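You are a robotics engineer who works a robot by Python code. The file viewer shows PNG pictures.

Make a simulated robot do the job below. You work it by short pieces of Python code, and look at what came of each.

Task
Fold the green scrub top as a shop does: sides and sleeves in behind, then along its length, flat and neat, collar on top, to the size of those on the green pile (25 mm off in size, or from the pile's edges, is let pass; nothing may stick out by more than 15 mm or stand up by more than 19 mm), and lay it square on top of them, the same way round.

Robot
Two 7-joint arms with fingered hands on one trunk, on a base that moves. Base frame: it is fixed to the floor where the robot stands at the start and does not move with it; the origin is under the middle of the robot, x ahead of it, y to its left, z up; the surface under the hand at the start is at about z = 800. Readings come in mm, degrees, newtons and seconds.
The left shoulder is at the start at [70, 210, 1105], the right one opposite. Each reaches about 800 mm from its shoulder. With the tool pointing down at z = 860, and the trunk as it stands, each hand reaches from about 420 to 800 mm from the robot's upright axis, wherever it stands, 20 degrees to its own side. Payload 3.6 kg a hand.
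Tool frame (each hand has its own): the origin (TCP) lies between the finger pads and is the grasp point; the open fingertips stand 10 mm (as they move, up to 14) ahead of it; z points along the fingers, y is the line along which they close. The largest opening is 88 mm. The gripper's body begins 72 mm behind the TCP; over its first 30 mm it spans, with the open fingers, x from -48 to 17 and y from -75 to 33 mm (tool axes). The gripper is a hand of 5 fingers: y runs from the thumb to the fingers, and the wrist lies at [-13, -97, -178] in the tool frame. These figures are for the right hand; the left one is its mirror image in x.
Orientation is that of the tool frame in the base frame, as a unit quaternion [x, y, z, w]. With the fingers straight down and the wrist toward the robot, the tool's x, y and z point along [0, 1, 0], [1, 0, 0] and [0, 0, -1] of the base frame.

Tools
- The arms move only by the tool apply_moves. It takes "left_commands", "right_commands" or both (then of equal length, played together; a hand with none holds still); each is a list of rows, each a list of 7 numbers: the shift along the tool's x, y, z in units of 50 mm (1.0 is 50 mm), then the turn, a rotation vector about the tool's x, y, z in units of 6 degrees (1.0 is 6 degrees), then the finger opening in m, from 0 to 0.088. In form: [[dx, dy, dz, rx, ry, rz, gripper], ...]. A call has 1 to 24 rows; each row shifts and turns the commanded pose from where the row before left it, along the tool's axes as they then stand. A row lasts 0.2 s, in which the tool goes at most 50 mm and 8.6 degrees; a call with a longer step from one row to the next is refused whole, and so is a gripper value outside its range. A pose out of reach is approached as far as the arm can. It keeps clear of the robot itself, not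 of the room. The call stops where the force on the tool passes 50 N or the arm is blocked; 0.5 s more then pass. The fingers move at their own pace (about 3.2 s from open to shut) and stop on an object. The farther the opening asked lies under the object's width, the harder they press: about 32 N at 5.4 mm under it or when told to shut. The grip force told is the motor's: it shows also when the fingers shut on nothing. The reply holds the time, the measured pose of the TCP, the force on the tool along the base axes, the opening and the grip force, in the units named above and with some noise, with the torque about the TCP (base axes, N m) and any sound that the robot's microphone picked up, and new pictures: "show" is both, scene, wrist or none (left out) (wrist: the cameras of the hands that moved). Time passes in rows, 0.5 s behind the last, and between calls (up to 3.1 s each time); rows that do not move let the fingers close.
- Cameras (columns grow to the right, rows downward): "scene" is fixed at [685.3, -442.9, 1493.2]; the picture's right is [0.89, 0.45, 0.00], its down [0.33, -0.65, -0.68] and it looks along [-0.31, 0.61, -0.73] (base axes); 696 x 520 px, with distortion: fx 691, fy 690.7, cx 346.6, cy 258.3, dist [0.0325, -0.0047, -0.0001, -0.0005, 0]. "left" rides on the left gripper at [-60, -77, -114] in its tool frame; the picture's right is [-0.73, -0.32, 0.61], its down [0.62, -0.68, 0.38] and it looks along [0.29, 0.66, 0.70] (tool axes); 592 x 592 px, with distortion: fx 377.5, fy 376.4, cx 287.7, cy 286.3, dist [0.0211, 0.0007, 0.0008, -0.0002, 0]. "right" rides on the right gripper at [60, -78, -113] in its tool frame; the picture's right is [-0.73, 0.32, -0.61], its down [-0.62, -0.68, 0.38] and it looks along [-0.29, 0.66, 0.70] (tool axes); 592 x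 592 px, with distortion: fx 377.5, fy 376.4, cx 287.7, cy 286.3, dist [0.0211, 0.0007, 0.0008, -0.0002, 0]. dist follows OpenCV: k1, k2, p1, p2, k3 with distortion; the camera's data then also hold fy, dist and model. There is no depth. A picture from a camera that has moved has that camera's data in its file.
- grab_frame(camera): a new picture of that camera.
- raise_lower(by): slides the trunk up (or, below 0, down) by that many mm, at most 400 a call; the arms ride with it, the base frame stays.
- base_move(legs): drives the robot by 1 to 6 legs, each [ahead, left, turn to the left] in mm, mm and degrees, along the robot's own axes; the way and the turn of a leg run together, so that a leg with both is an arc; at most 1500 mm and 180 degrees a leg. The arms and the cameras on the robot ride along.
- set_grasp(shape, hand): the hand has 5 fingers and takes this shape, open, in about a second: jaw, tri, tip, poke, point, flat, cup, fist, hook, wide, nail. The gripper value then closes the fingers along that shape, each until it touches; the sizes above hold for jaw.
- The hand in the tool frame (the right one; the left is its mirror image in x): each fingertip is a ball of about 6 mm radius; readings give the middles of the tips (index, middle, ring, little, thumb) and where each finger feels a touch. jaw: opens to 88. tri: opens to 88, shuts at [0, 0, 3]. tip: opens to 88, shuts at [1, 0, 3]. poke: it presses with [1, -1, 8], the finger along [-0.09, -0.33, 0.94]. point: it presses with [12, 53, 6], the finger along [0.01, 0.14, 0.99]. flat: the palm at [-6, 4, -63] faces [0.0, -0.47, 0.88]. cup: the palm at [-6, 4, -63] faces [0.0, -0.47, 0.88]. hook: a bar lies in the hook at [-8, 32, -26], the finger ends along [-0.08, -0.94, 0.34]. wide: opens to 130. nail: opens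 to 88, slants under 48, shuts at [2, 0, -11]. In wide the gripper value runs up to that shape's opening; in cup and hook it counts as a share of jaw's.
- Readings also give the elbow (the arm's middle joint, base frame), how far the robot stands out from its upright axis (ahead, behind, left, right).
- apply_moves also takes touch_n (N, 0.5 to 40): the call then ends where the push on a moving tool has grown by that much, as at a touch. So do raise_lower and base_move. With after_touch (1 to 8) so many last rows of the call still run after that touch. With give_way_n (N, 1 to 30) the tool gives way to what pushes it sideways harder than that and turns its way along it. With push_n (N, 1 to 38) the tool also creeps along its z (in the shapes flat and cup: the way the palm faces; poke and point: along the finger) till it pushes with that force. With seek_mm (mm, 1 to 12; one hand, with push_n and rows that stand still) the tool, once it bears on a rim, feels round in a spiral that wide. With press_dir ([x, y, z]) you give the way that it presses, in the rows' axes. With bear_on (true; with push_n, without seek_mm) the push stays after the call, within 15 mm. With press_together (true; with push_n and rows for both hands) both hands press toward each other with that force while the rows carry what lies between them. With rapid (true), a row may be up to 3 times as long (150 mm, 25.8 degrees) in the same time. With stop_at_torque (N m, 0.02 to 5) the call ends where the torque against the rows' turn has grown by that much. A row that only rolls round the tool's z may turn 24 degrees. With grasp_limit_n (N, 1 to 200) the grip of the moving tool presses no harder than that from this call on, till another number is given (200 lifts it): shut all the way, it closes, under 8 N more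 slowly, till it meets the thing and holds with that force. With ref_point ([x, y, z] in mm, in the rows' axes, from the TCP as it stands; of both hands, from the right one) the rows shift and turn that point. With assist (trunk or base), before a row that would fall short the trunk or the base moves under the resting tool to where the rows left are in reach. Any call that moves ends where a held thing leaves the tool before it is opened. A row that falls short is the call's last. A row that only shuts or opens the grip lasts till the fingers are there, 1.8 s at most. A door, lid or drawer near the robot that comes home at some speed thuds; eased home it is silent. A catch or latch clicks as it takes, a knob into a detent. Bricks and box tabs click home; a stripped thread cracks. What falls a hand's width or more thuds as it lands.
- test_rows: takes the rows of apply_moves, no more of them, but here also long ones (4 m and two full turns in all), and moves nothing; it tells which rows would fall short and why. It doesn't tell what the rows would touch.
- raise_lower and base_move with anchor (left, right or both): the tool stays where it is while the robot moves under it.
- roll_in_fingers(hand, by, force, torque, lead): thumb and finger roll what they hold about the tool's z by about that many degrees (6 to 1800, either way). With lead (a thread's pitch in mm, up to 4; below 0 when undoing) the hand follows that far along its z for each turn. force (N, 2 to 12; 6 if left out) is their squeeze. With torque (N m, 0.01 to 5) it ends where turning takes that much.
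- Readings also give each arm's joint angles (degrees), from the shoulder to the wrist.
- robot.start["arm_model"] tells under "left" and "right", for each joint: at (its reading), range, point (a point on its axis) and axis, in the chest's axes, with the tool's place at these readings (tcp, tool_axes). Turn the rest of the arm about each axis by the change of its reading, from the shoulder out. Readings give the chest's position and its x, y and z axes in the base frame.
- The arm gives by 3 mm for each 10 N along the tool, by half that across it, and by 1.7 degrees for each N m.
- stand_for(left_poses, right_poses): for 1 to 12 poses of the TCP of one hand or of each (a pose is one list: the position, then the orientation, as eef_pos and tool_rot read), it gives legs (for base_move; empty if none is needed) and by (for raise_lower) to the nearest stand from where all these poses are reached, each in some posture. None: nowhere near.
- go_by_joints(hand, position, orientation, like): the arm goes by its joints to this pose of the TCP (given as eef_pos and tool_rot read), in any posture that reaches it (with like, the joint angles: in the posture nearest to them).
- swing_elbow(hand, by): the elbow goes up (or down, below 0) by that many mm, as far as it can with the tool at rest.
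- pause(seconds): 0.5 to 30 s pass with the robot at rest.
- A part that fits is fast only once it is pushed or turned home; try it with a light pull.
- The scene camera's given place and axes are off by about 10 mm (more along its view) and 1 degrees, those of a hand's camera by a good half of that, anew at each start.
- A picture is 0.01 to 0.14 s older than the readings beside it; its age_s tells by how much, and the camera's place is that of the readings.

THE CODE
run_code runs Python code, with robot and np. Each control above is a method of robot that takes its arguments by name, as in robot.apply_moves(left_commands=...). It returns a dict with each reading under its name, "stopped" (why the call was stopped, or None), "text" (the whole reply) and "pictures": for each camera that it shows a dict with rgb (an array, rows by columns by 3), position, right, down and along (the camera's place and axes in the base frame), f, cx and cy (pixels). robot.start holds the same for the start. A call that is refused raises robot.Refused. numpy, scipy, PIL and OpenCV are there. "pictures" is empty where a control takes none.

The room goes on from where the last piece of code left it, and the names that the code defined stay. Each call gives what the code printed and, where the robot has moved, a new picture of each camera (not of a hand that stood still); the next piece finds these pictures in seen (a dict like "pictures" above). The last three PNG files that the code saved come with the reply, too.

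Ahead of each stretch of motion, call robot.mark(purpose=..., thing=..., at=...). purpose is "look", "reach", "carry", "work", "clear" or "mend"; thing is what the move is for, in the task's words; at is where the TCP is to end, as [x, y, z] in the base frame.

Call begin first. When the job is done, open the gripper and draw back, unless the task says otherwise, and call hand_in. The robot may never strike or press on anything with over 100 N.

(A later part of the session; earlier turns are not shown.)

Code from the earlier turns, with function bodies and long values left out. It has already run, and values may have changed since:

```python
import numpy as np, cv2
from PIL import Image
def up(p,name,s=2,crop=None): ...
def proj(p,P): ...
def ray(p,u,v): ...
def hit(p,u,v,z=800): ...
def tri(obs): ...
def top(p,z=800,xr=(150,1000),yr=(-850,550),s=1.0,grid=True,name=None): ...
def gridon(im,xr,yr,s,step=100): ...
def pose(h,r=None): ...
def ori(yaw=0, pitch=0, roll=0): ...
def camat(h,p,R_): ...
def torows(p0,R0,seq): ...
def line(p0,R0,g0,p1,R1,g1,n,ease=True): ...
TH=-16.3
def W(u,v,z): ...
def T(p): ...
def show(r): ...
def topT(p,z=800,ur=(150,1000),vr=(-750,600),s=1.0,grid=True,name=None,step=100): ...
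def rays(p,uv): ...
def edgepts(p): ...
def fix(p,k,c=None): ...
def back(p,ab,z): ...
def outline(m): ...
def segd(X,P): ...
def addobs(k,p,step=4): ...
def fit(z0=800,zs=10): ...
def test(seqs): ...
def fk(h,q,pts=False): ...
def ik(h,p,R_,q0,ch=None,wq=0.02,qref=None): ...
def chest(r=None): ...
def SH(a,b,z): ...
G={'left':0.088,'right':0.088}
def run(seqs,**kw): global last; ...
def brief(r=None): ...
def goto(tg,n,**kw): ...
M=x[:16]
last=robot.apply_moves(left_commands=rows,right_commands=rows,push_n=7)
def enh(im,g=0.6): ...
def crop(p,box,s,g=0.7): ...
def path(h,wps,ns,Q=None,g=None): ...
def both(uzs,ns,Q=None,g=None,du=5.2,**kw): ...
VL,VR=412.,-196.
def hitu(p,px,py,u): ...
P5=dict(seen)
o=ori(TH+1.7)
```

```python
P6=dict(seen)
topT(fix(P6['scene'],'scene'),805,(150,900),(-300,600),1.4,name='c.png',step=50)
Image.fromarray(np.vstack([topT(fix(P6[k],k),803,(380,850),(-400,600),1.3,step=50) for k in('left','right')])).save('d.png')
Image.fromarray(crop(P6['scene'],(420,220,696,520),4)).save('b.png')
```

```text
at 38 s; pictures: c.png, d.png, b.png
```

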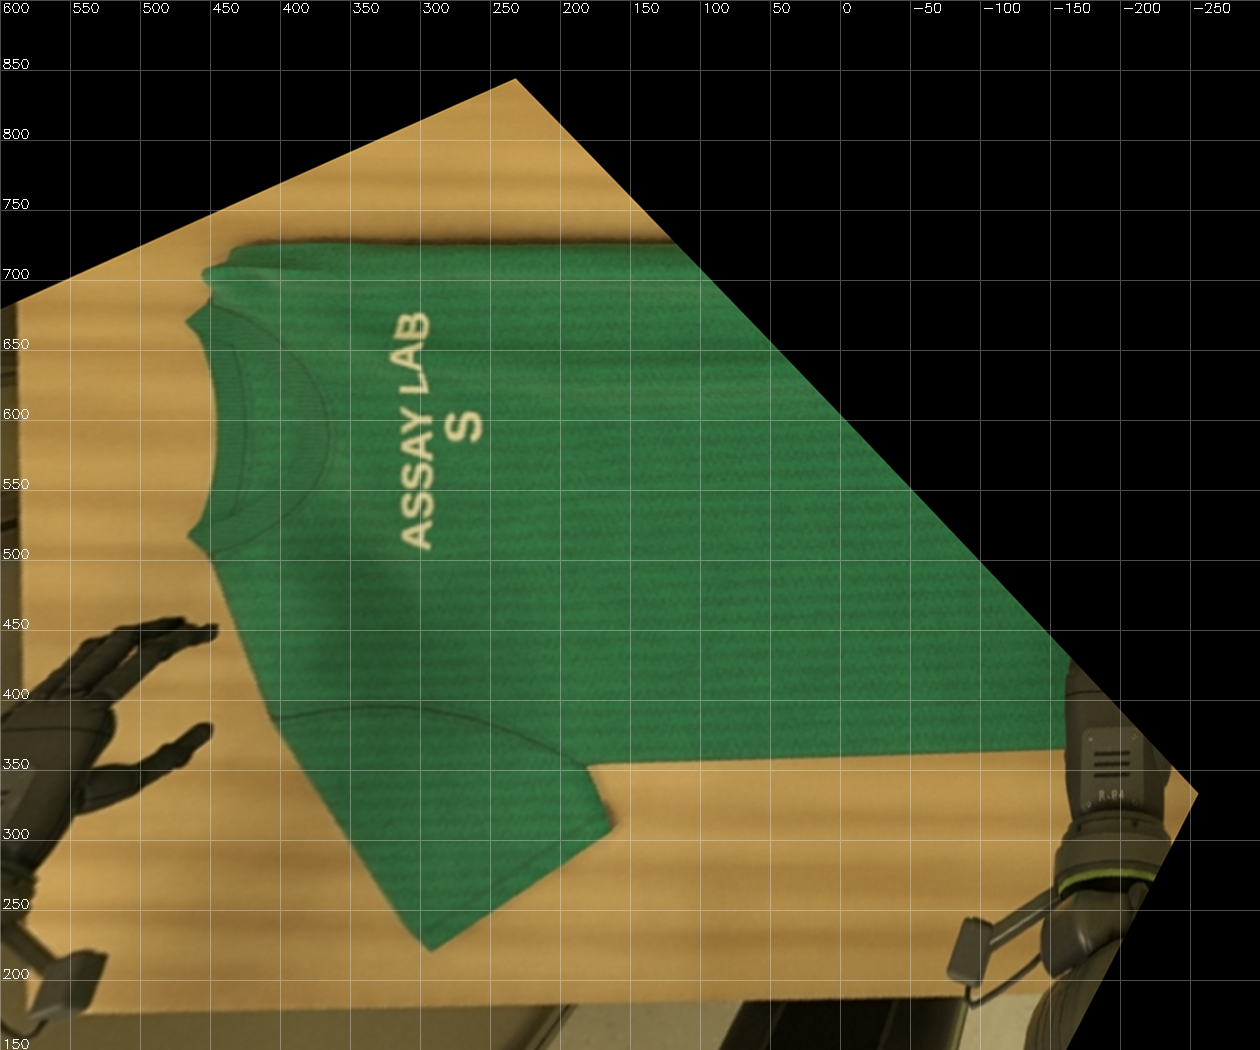

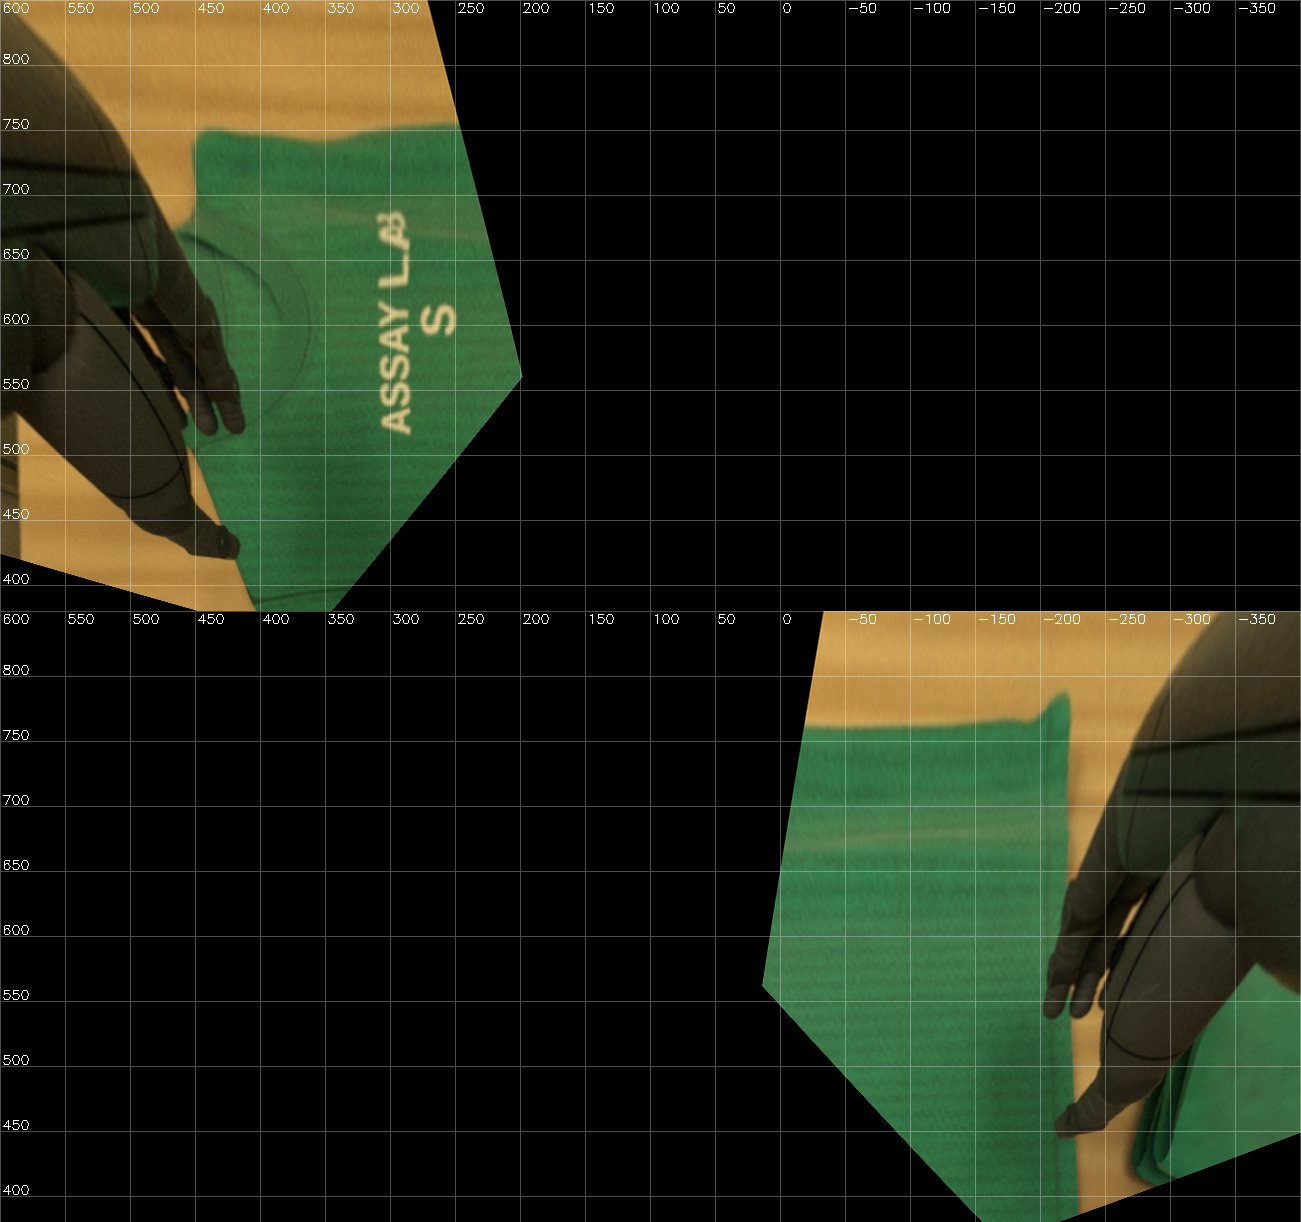

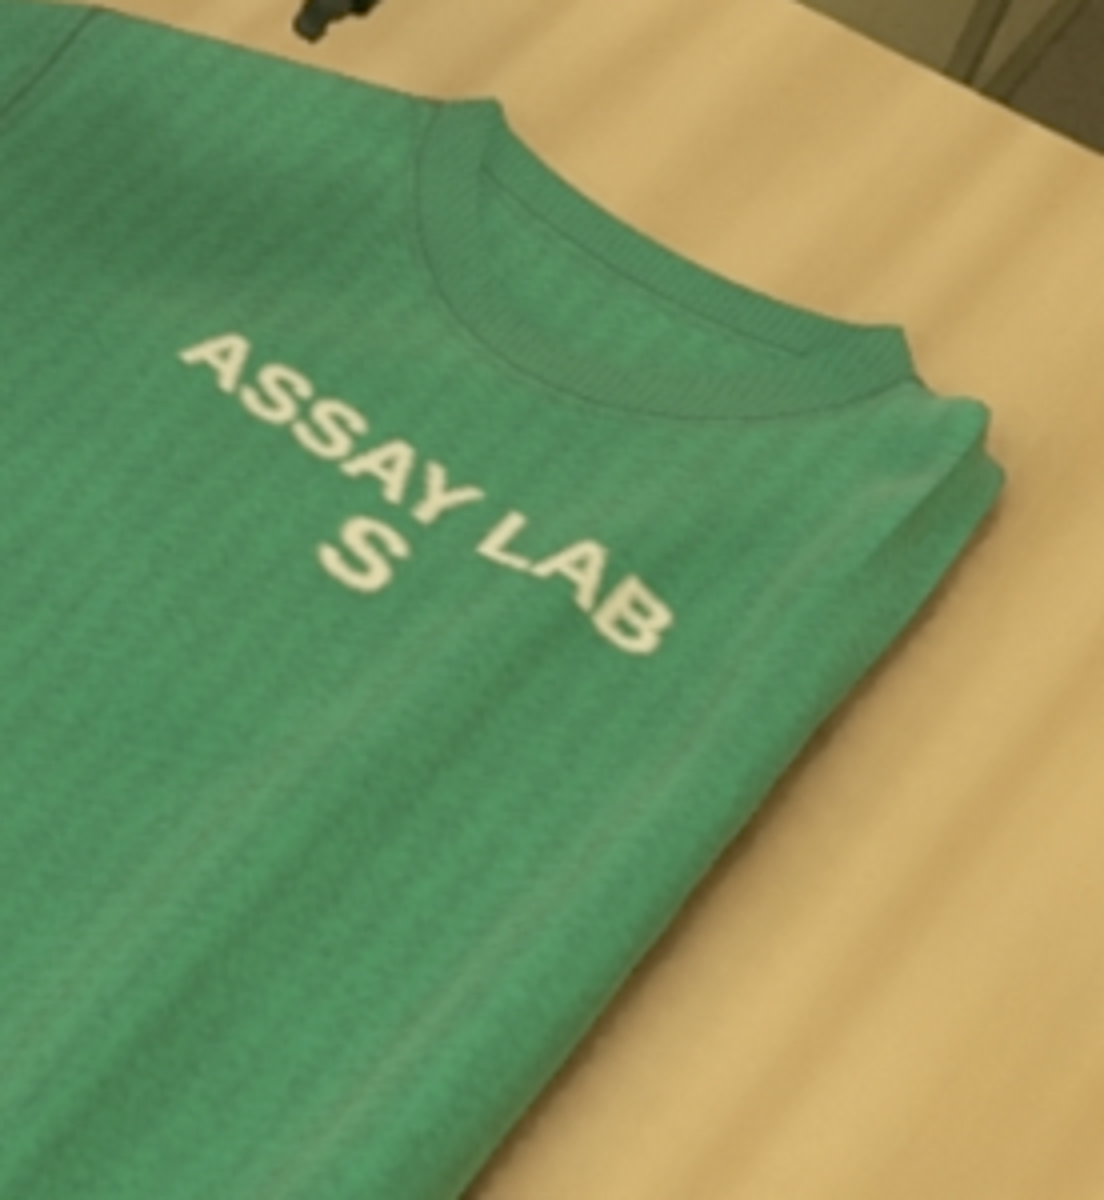

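```python
robot.mark(purpose='reach',thing='near side of the green scrub top',at=W(466,-199,812).tolist())
goto({'left':(W(449,400,821),o,0.052),'right':(W(466,-199,821),o,0.052)},4)
st=[[0,0,0,0,0,0,0.052]]*7
last=robot.apply_moves(left_commands=st,right_commands=st,push_n=7); brief()
if min(last['left_contact_force'][2],last['right_contact_force'][2])>4:
    robot.mark(purpose='work',thing='near side of the green scrub top',at=W(479,-199,812).tolist())
    rows=[[0,1/50,0,0,0,0,max(0,0.052-0.004*(i+1))] for i in range(13)]+[[0,0,0,0,0,0,0]]*3
    last=robot.apply_moves(left_commands=rows,right_commands=rows,push_n=7); G.update(left=0,right=0); brief()
```

```text
left [450.3 399.2 810.7] F [1.7, -0.6, 5.4] w 30.4 gf 1.6 q [99.3, 77.2, -125.1, 126.7, 36.2, -50.9, 74.2]
right [ 467.  -198.6  811.7] F [-0.4, -0.3, 7.4] w 50.8 gf 0.1 q [93.7, 75.1, -118.0, 123.3, 39.5, -49.1, 68.7]
t 41.7 chest [28.3, 92.3, 1105.7] stopped None
   left_mean force: [0.38, -0.11, 2.5]
   left_fingertips: [[-5.2, 18.9, 3.0], [8.5, 20.0, 2.3], [23.2, 15.7, 1.3], [36.3, 17.4, -9.8], [0.3, -17.1, 0.5]]
   right_mean force: [0.12, -0.18, 3.57]
   right_fingertips: [[4.2, 32.0, 3.5], [-9.1, 32.0, 2.5], [-22.2, 32.5, 0.0], [-36.3, 33.2, -10.1], [0.2, -32.8, 1.6]]
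   left joints allow a turn about the tool's z of: [30.0, -110.0]
   right joints allow a turn about the tool's z of: [120.0, -30.0]
left [462.1 399.6 811.7] F [-0.5, 0.6, 8.1] w 7.2 gf 31.8 q [99.0, 75.4, -124.3, 124.1, 37.7, -49.9, 73.5]
right [ 479.3 -198.1  811.5] F [-1.9, -0.1, 8.2] w 7.6 gf 32.2 q [93.4, 73.2, -117.4, 120.5, 41.2, -47.9, 67.8]
t 45.8 chest [27.2, 92.5, 1105.7] stopped None
   left_mean force: [-1.51, 0.11, 7.52]
   left_fingertips: [[-6.1, 12.8, 3.8], [10.1, 10.6, 3.2], [23.7, 8.5, 0.1], [35.3, 6.6, -9.4], [-2.9, 1.9, -2.4]]
   right_mean force: [-1.78, 0.56, 8.01]
   right_fingertips: [[6.6, 8.4, 2.7], [-9.5, 12.0, 2.4], [-22.7, 5.9, 1.4], [-35.6, 7.0, -10.1], [-2.7, 4.4, -3.8]]
   left joints allow a turn about the tool's z of: [30.0, -110.0]
   right joints allow a turn about the tool's z of: [120.0, -30.0]
at 46 s; pictures: scene, right, left
```

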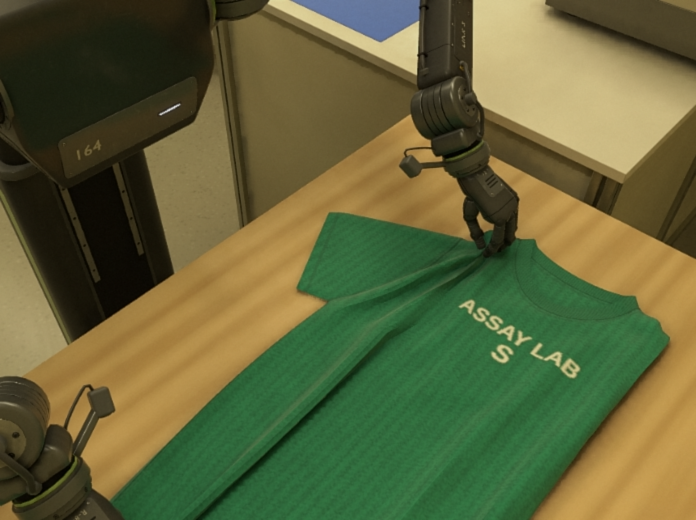

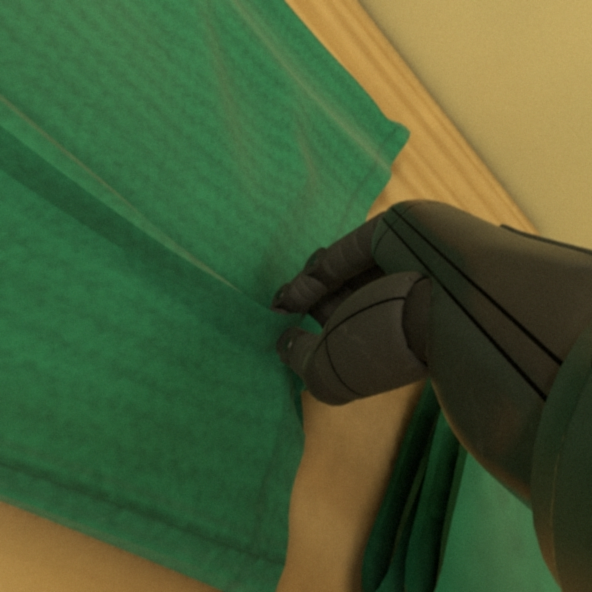

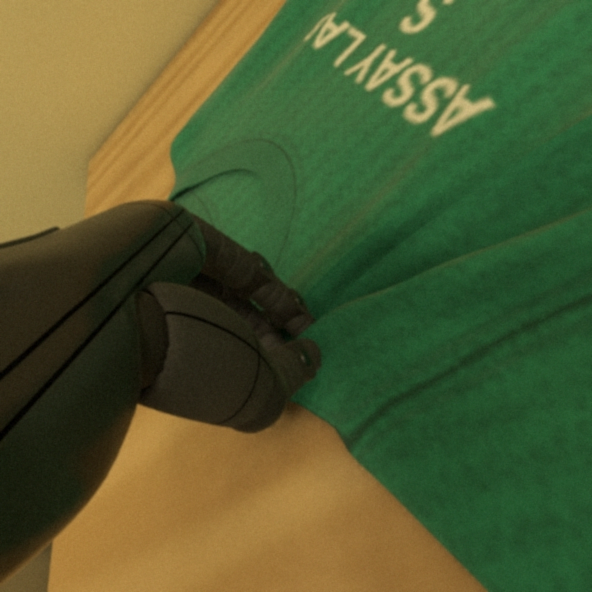

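```python
P7=dict(seen)
topT(fix(P7['scene'],'scene'),805,(150,900),(-300,600),1.4,name='c.png',step=50)
Image.fromarray(np.hstack([crop(P7['left'],(200,240,420,500),3),crop(P7['right'],(160,220,380,480),3)])).save('a.png')
Image.fromarray(crop(P7['scene'],(380,180,600,360),5)).save('b.png')
```

```text
at 46 s; pictures: c.png, a.png, b.png
```

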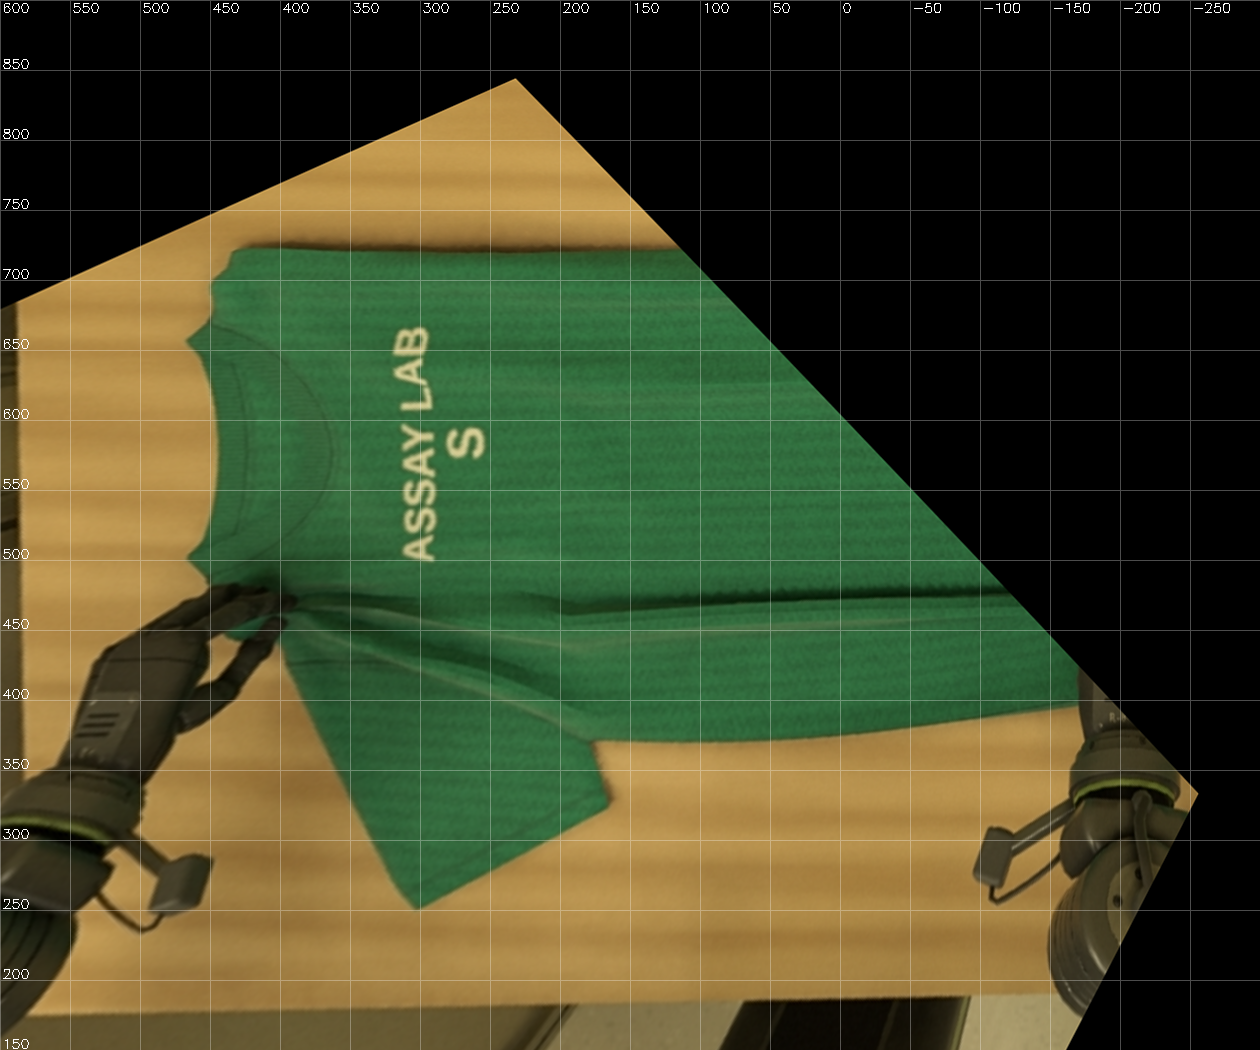

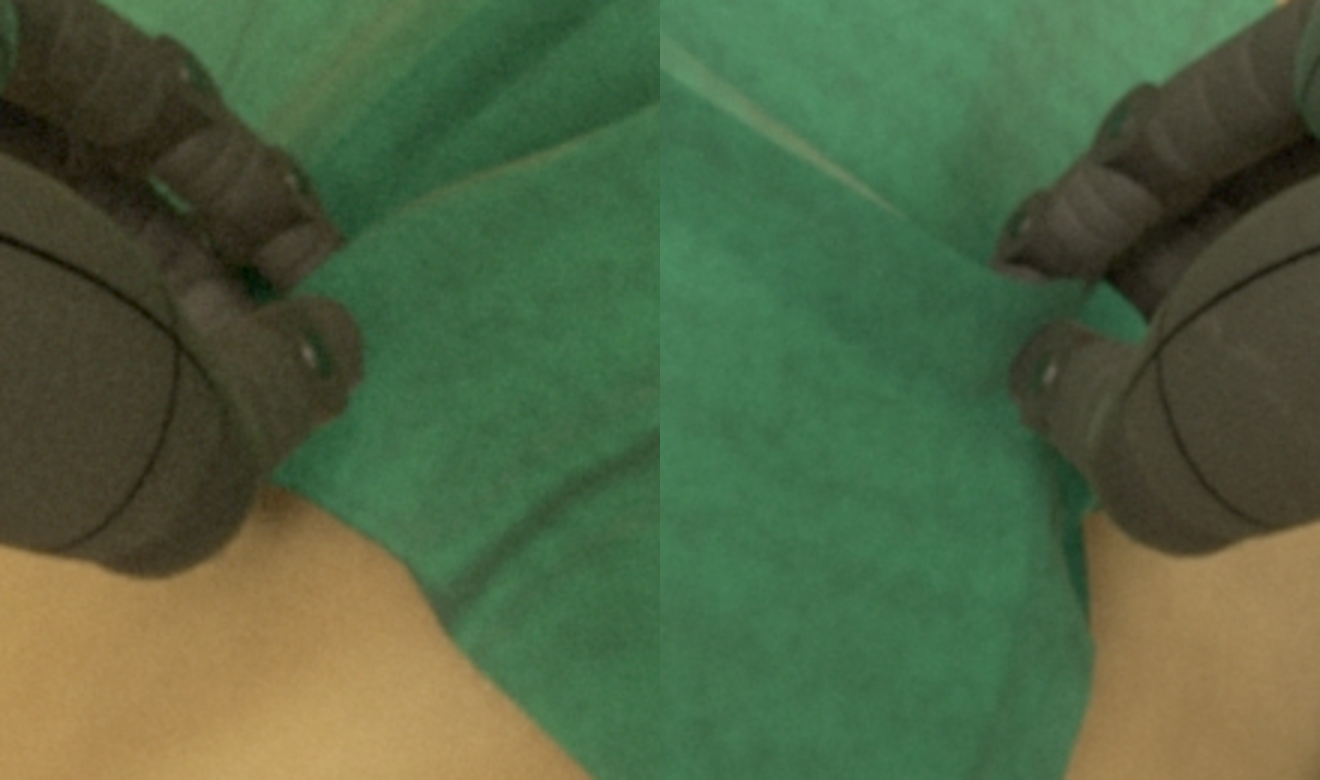

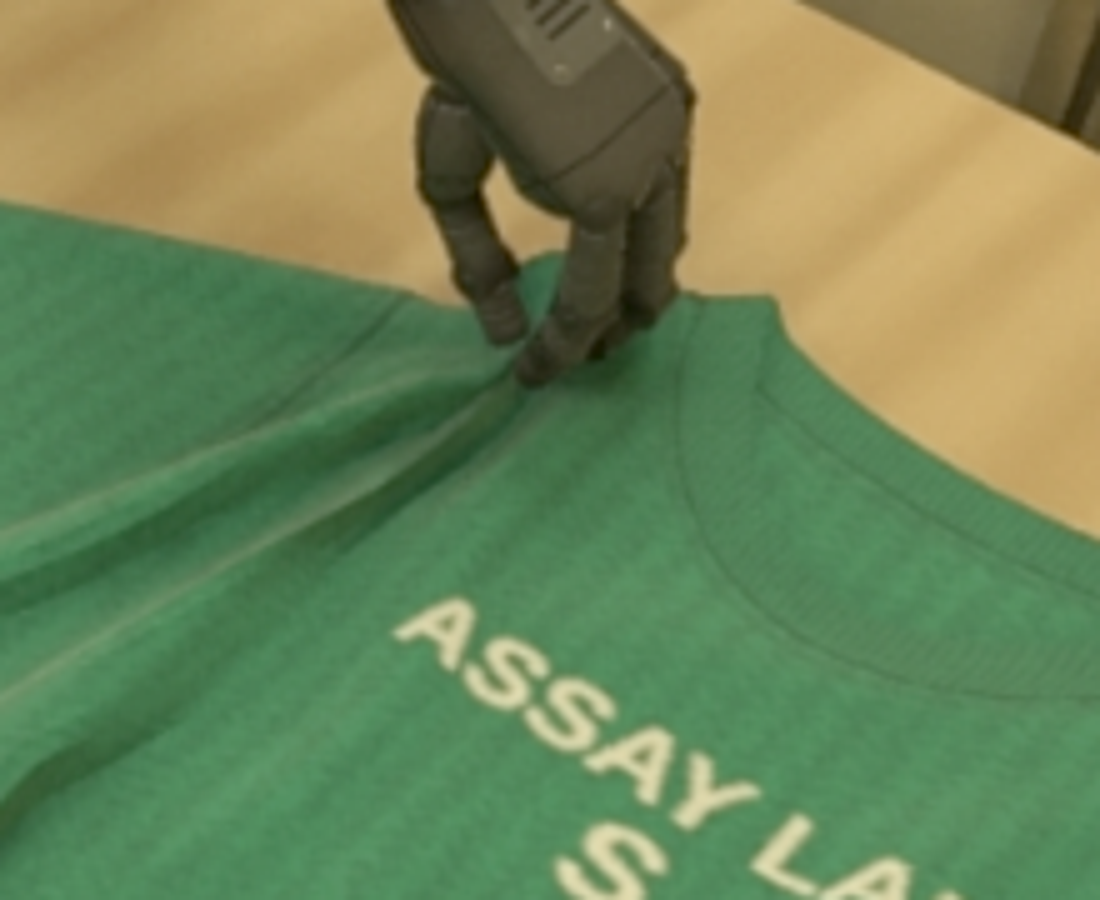

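```python
VL,VR=403.,-202.
robot.mark(purpose='work',thing='near side and sleeve of the green scrub top',at=W(705,VR,1057).tolist())
both([(471,823),(492,855),(600,960),(695,1057)],[2,3,8,8],Q=o,du=8.6); brief()
```

```text
left [ 688.3  403.6 1051.2] F [-0.5, -1.0, -0.7] w 4.4 gf 32.1 q [112.7, 40.3, -107.7, 61.8, 92.0, -61.7, 24.1]
right [ 705.9 -201.6 1051.2] F [0.7, 1.3, -0.5] w 6.0 gf 32.1 q [108.4, 36.3, -101.5, 53.6, 92.2, -62.9, 16.6]
t 51.7 chest [31.4, 91.6, 1105.3] stopped None
   left_fingertips: [[-5.7, 13.6, 5.4], [8.4, 10.5, 3.6], [22.5, 3.5, -0.1], [35.7, 5.1, -9.9], [-2.9, 1.9, -2.4]]
   right_fingertips: [[6.6, 8.4, 2.7], [-9.7, 13.1, 4.8], [-23.5, 5.5, -0.1], [-35.4, 5.4, -10.0], [-3.3, 5.3, -3.1]]
   left joints allow a turn about the tool's z of: [40.0, -60.0]
   right joints allow a turn about the tool's z of: [60.0, -30.0]
at 52 s; pictures: scene, right, left
```

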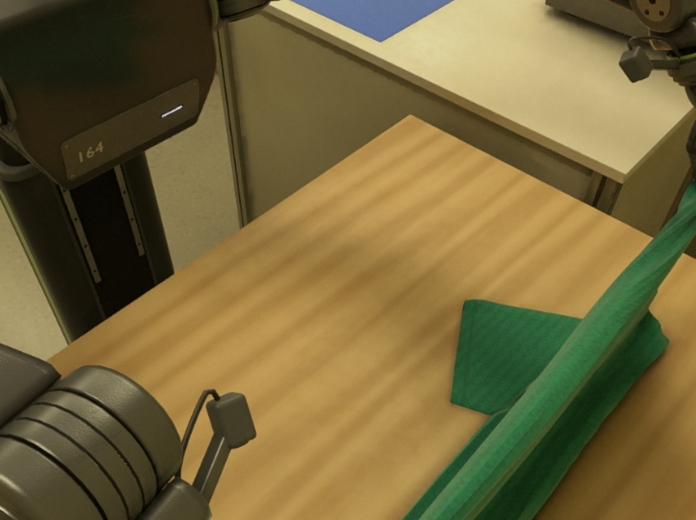

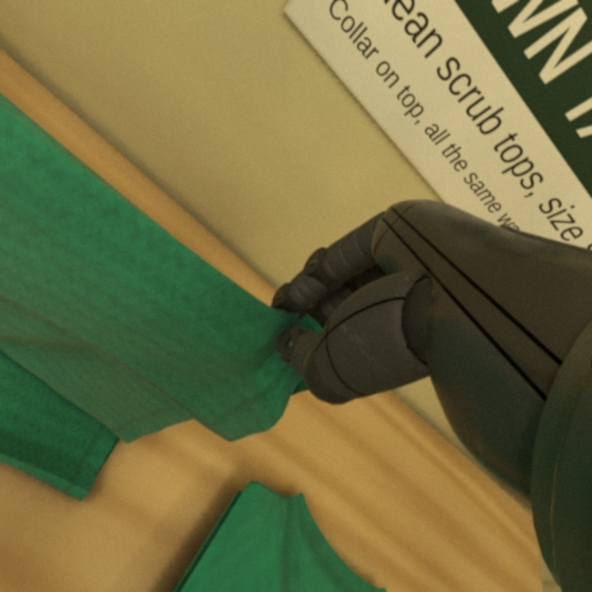

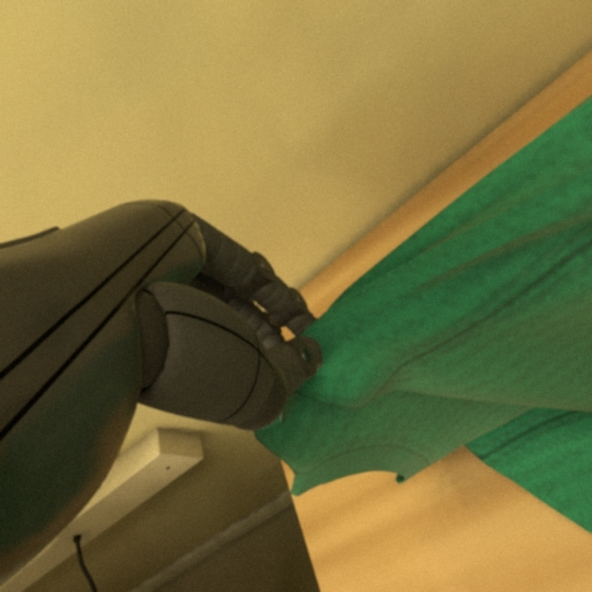

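```python
P8=dict(seen)
topT(fix(P8['scene'],'scene'),805,(350,900),(-100,600),1.6,name='c.png',step=50)
l8=fix(P8['left'],'left'); r8=fix(P8['right'],'right')
for z in (810,825,840):
  for u in(640,660,680): print(z,u,proj(l8,W(u,300,z)))
Image.fromarray(np.hstack([crop(P8['left'],(292,250,592,550),3),crop(P8['right'],(0,250,300,550),3)])).save('a.png')
print(T(hit(r8,82,500,803)),T(hit(r8,120,438,803)),hitu(r8,230,441,690),hitu(r8,230,441,680))
```

```text
810 640 [655.4 430.5]
810 660 [627.2 402.4]
810 680 [601.9 377.1]
825 640 [656.7 427.5]
825 660 [627.3 398.4]
825 680 [601.1 372.4]
840 640 [658.2 424.2]
840 660 [627.5 394.1]
840 680 [600.2 367.2]
[ 650.5 -219.5  803. ] [ 699.5 -215.8  803. ] [ 690.  -233.9  970.4] [ 680.  -221.4  997.8]
at 52 s; pictures: c.png, a.png
```

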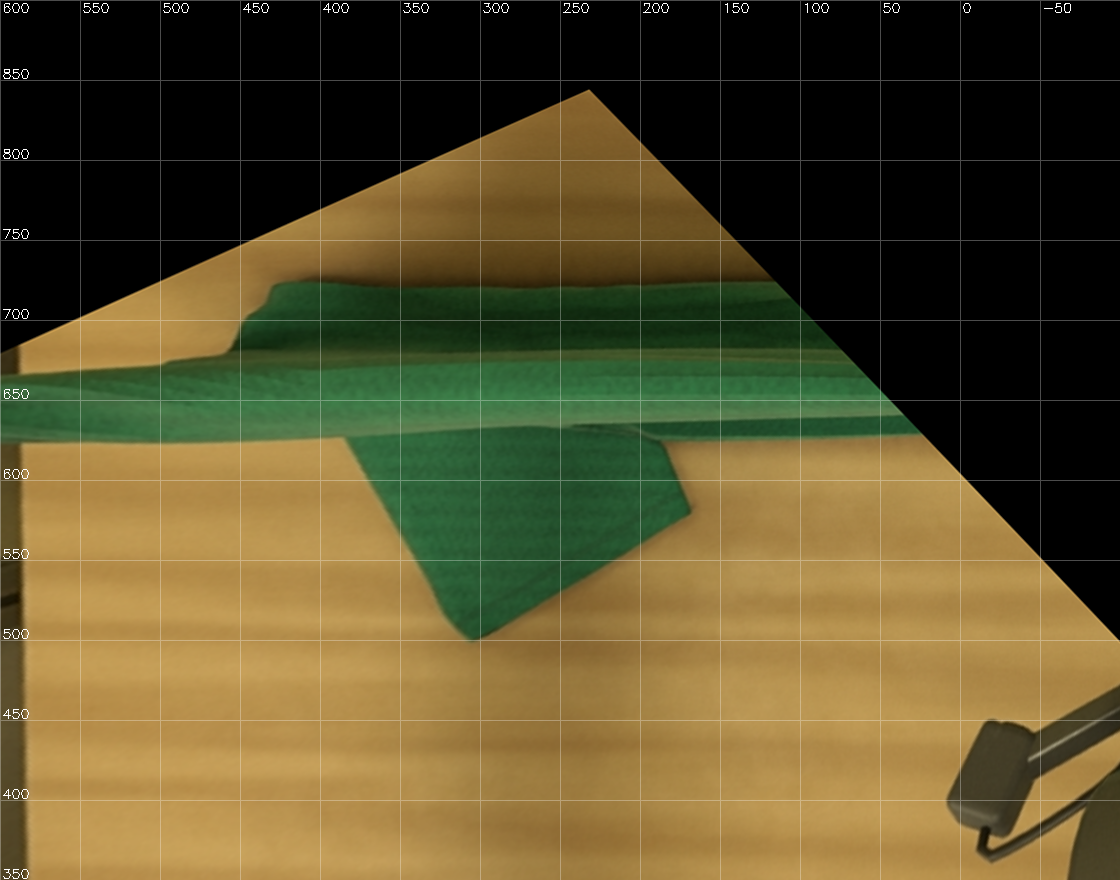

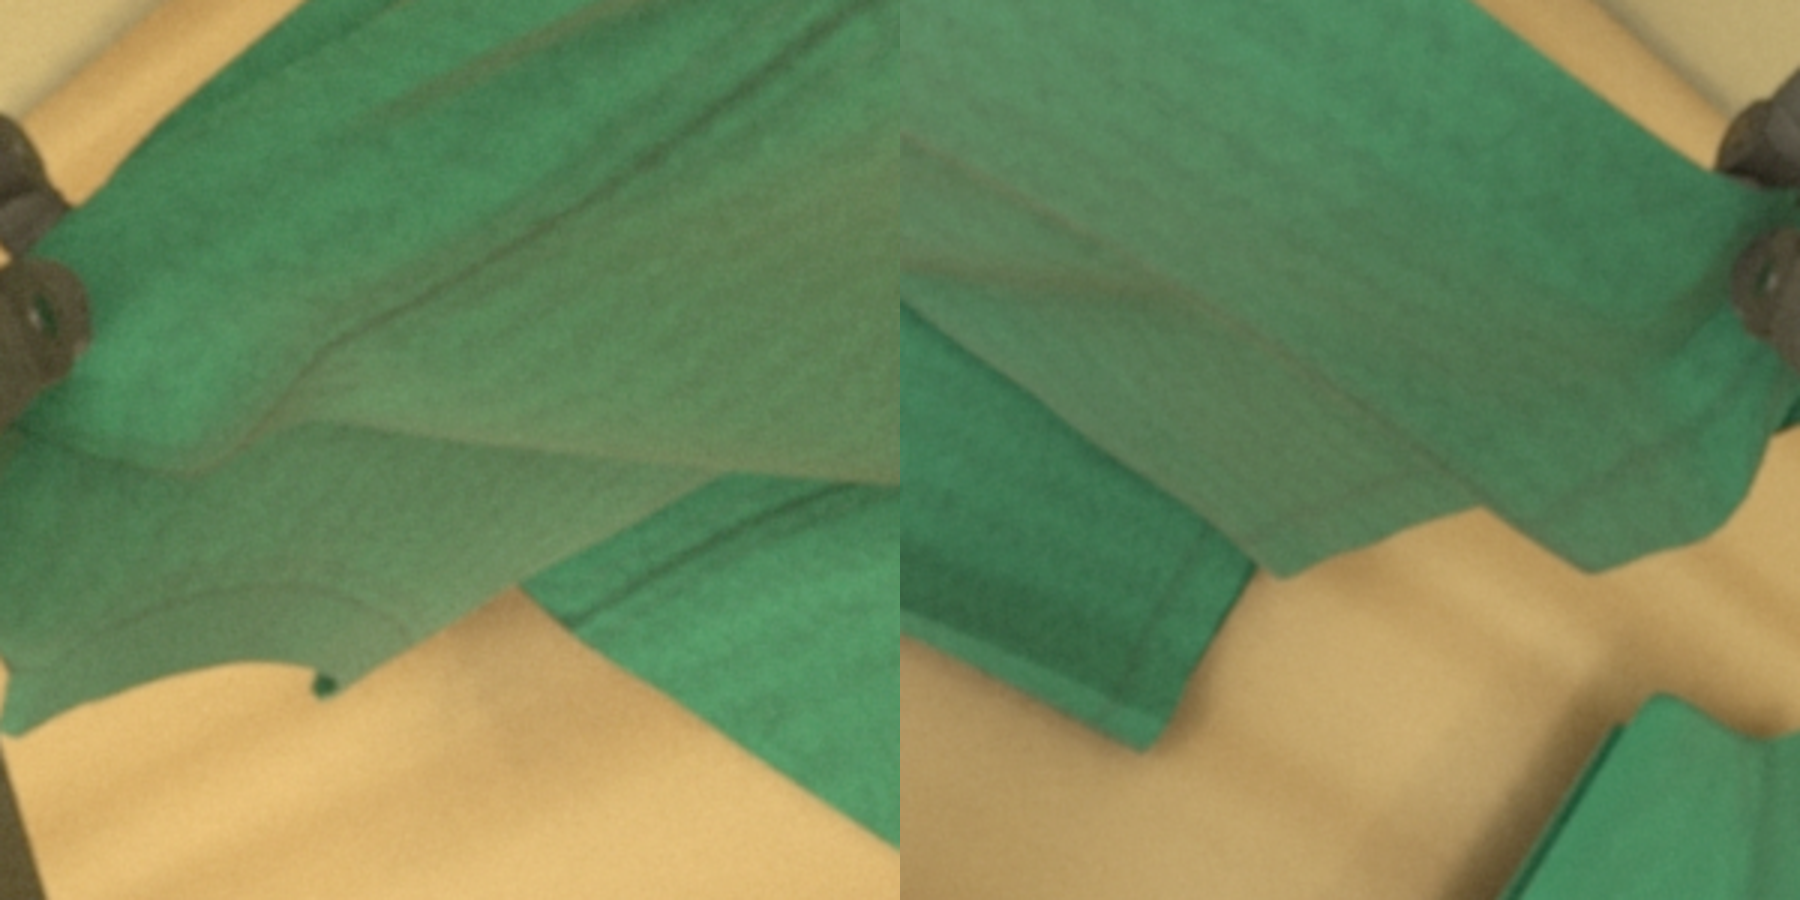

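```python
robot.mark(purpose='work',thing='near side and sleeve of the green scrub top',at=W(470,VR,830).tolist())
both([(709,1058),(706,1042),(682,1020),(578,925),(522,880),(462,830)],[2,2,2,8,5,5],Q=o,du=8.6); brief()
```

```text
left [453.4 401.6 829.4] F [0.3, -1.2, 0.0] w 4.4 gf 31.7 q [99.8, 79.0, -121.3, 127.2, 41.7, -52.2, 69.1]
right [ 470.5 -202.5  829.8] F [0.8, 1.2, 0.2] w 6.0 gf 31.9 q [94.5, 76.4, -114.7, 123.6, 44.7, -50.9, 64.0]
t 58.1 chest [29.4, 92.0, 1105.8] stopped None
   left_fingertips: [[-5.7, 13.6, 5.4], [8.4, 10.5, 3.6], [22.5, 3.5, -0.1], [35.7, 5.1, -9.9], [-2.9, 1.9, -2.4]]
   right_fingertips: [[6.6, 8.4, 2.7], [-9.7, 13.1, 4.8], [-23.5, 5.5, -0.1], [-35.4, 5.4, -10.0], [-3.3, 5.3, -3.1]]
   left joints allow a turn about the tool's z of: [150.0, -90.0]
   right joints allow a turn about the tool's z of: [100.0, -140.0]
at 58 s; pictures: scene, right, left
```

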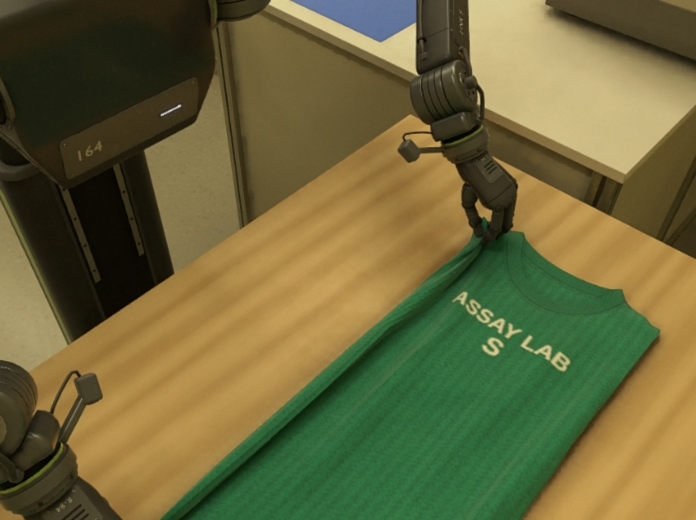

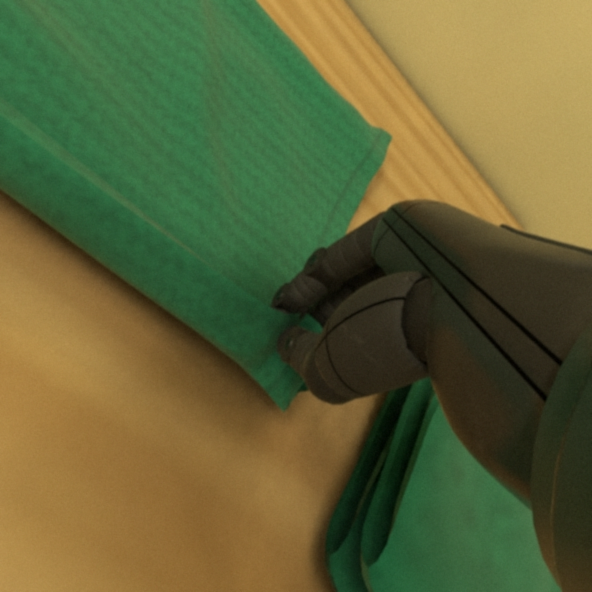

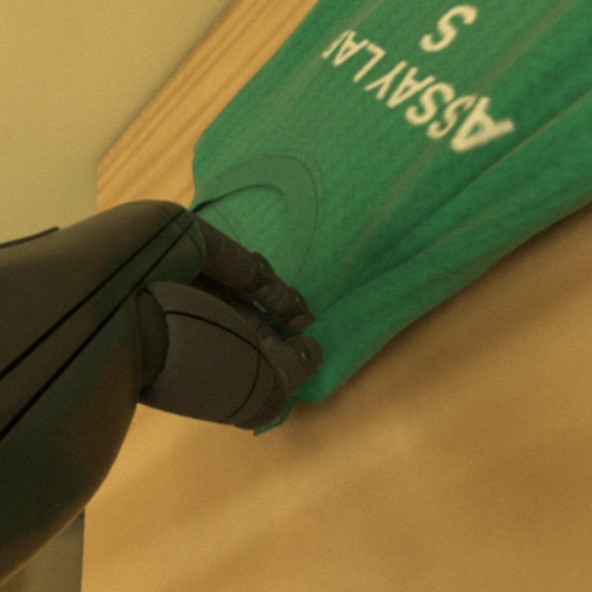

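```python
P9=dict(seen)
topT(fix(P9['scene'],'scene'),810,(350,850),(-300,600),1.5,name='c.png',step=50)
Image.fromarray(np.vstack([topT(fix(P9[k],k),815,(380,850),(-400,600),1.3,step=50) for k in('left','right')])).save('d.png')
```

```text
at 58 s; pictures: c.png, d.png
```

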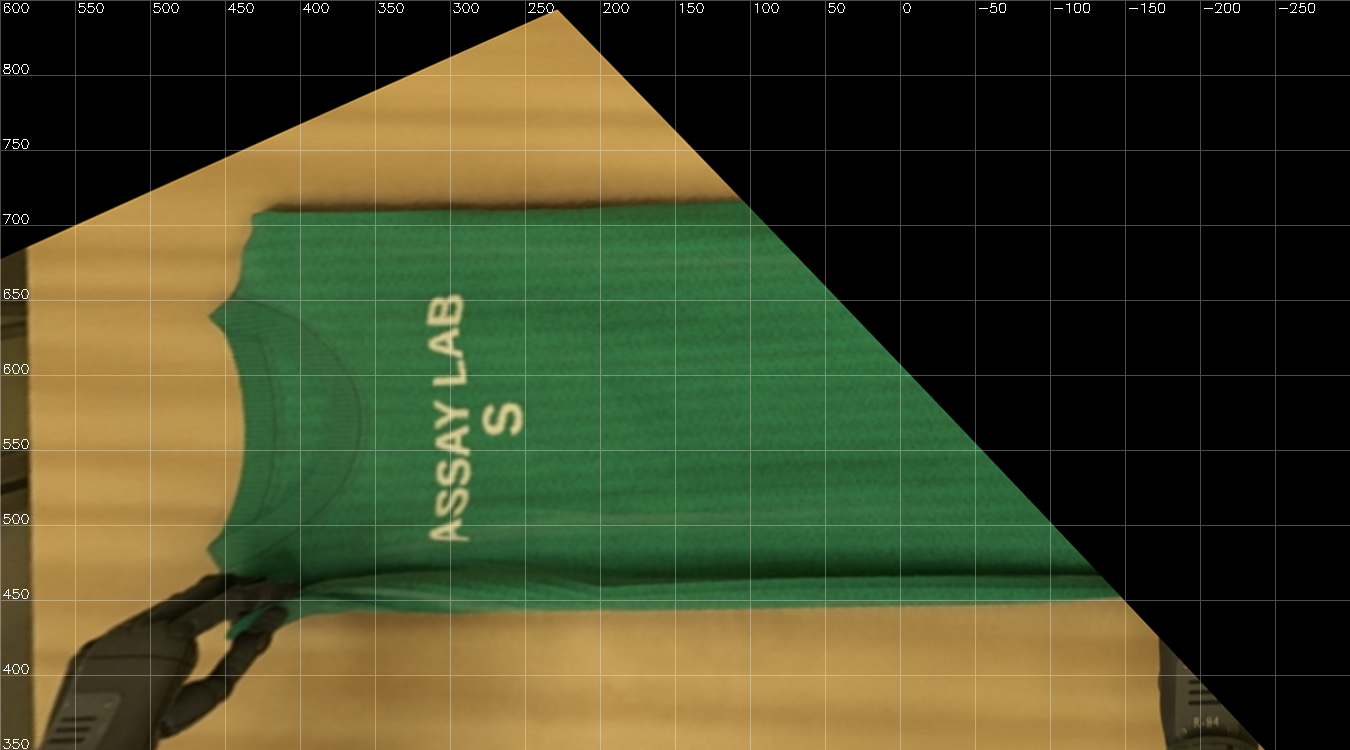

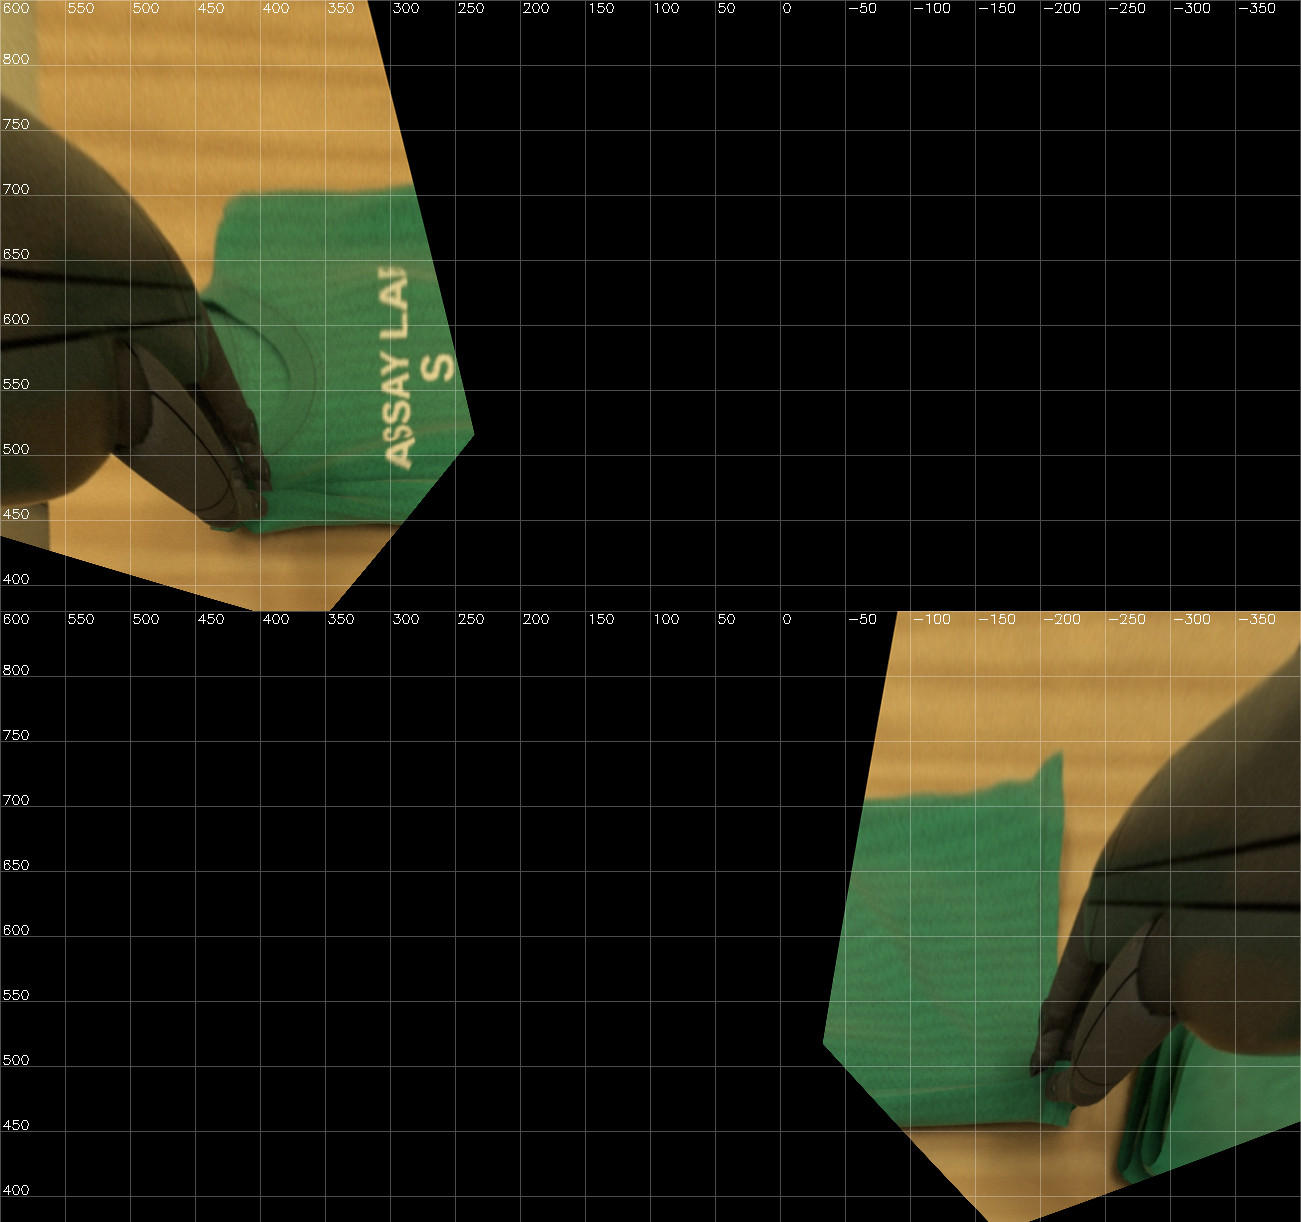

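```python
robot.mark(purpose='work',thing='near side of the green scrub top',at=W(460,VR,818).tolist())
VL,VR=402.,-201.
both([(451,818)],[4],Q=o,du=8.6)
robot.mark(purpose='clear',thing='near side of the green scrub top',at=W(440,VR,930).tolist())
both([(450,818),(435,819),(422,832),(420,870),(430,930)],[1,6,3,3,3],Q=o,g=[0.006,0.036,0.044,0.056,0.064],du=8.6); brief()
```

```text
left [421.8 401.6 929.8] F [-0.2, 0.1, -0.4] w 64.4 gf 0.0 q [107.9, 87.8, -107.5, 136.8, 60.9, -67.3, 56.6]
right [ 438.9 -201.7  929.4] F [-0.4, 0.2, 0.1] w 65.2 gf 0.1 q [102.3, 85.0, -102.4, 133.6, 61.5, -64.7, 53.9]
t 64.7 chest [29.1, 92.1, 1105.8] stopped None
   left_fingertips: [[-4.6, 38.2, 3.7], [10.2, 37.8, 1.7], [22.9, 38.3, -0.3], [36.1, 38.6, -11.7], [0.0, -38.6, 2.7]]
   right_fingertips: [[4.9, 36.6, 3.9], [-8.6, 37.7, 3.1], [-23.9, 37.2, 0.5], [-35.8, 37.5, -10.8], [-0.4, -38.9, 3.6]]
   left joints allow a turn about the tool's z of: [120.0, -20.0]
   right joints allow a turn about the tool's z of: [20.0, -120.0]
at 65 s; pictures: scene, right, left
```

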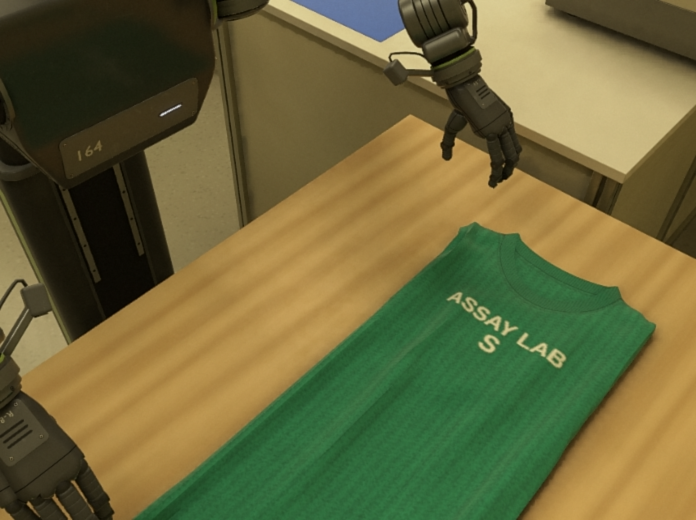

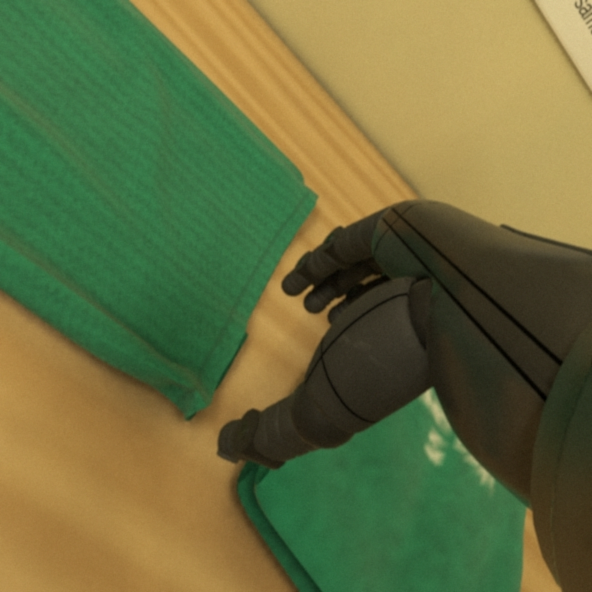

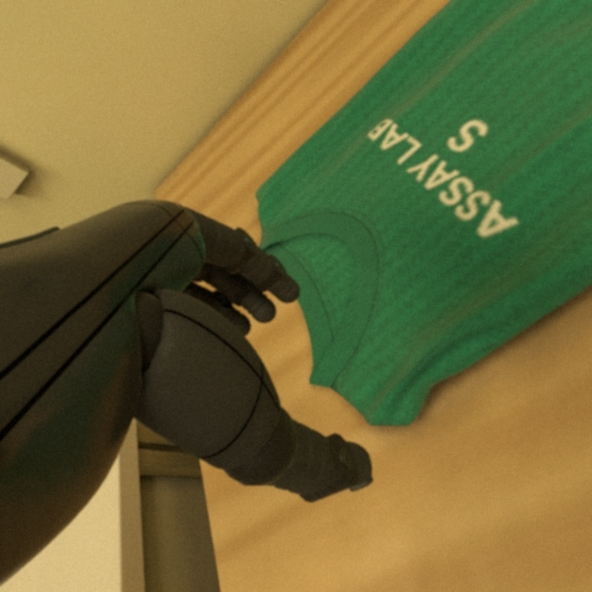

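```python
P10=dict(seen)
topT(fix(P10['scene'],'scene'),810,(350,850),(-300,600),1.5,name='c.png',step=50)
Image.fromarray(np.vstack([topT(fix(P10[k],k),812,(380,850),(-400,600),1.3,step=50) for k in('left','right')])).save('d.png')
Image.fromarray(crop(P10['scene'],(300,180,696,520),3)).save('b.png')
```

```text
at 65 s; pictures: c.png, d.png, b.png
```

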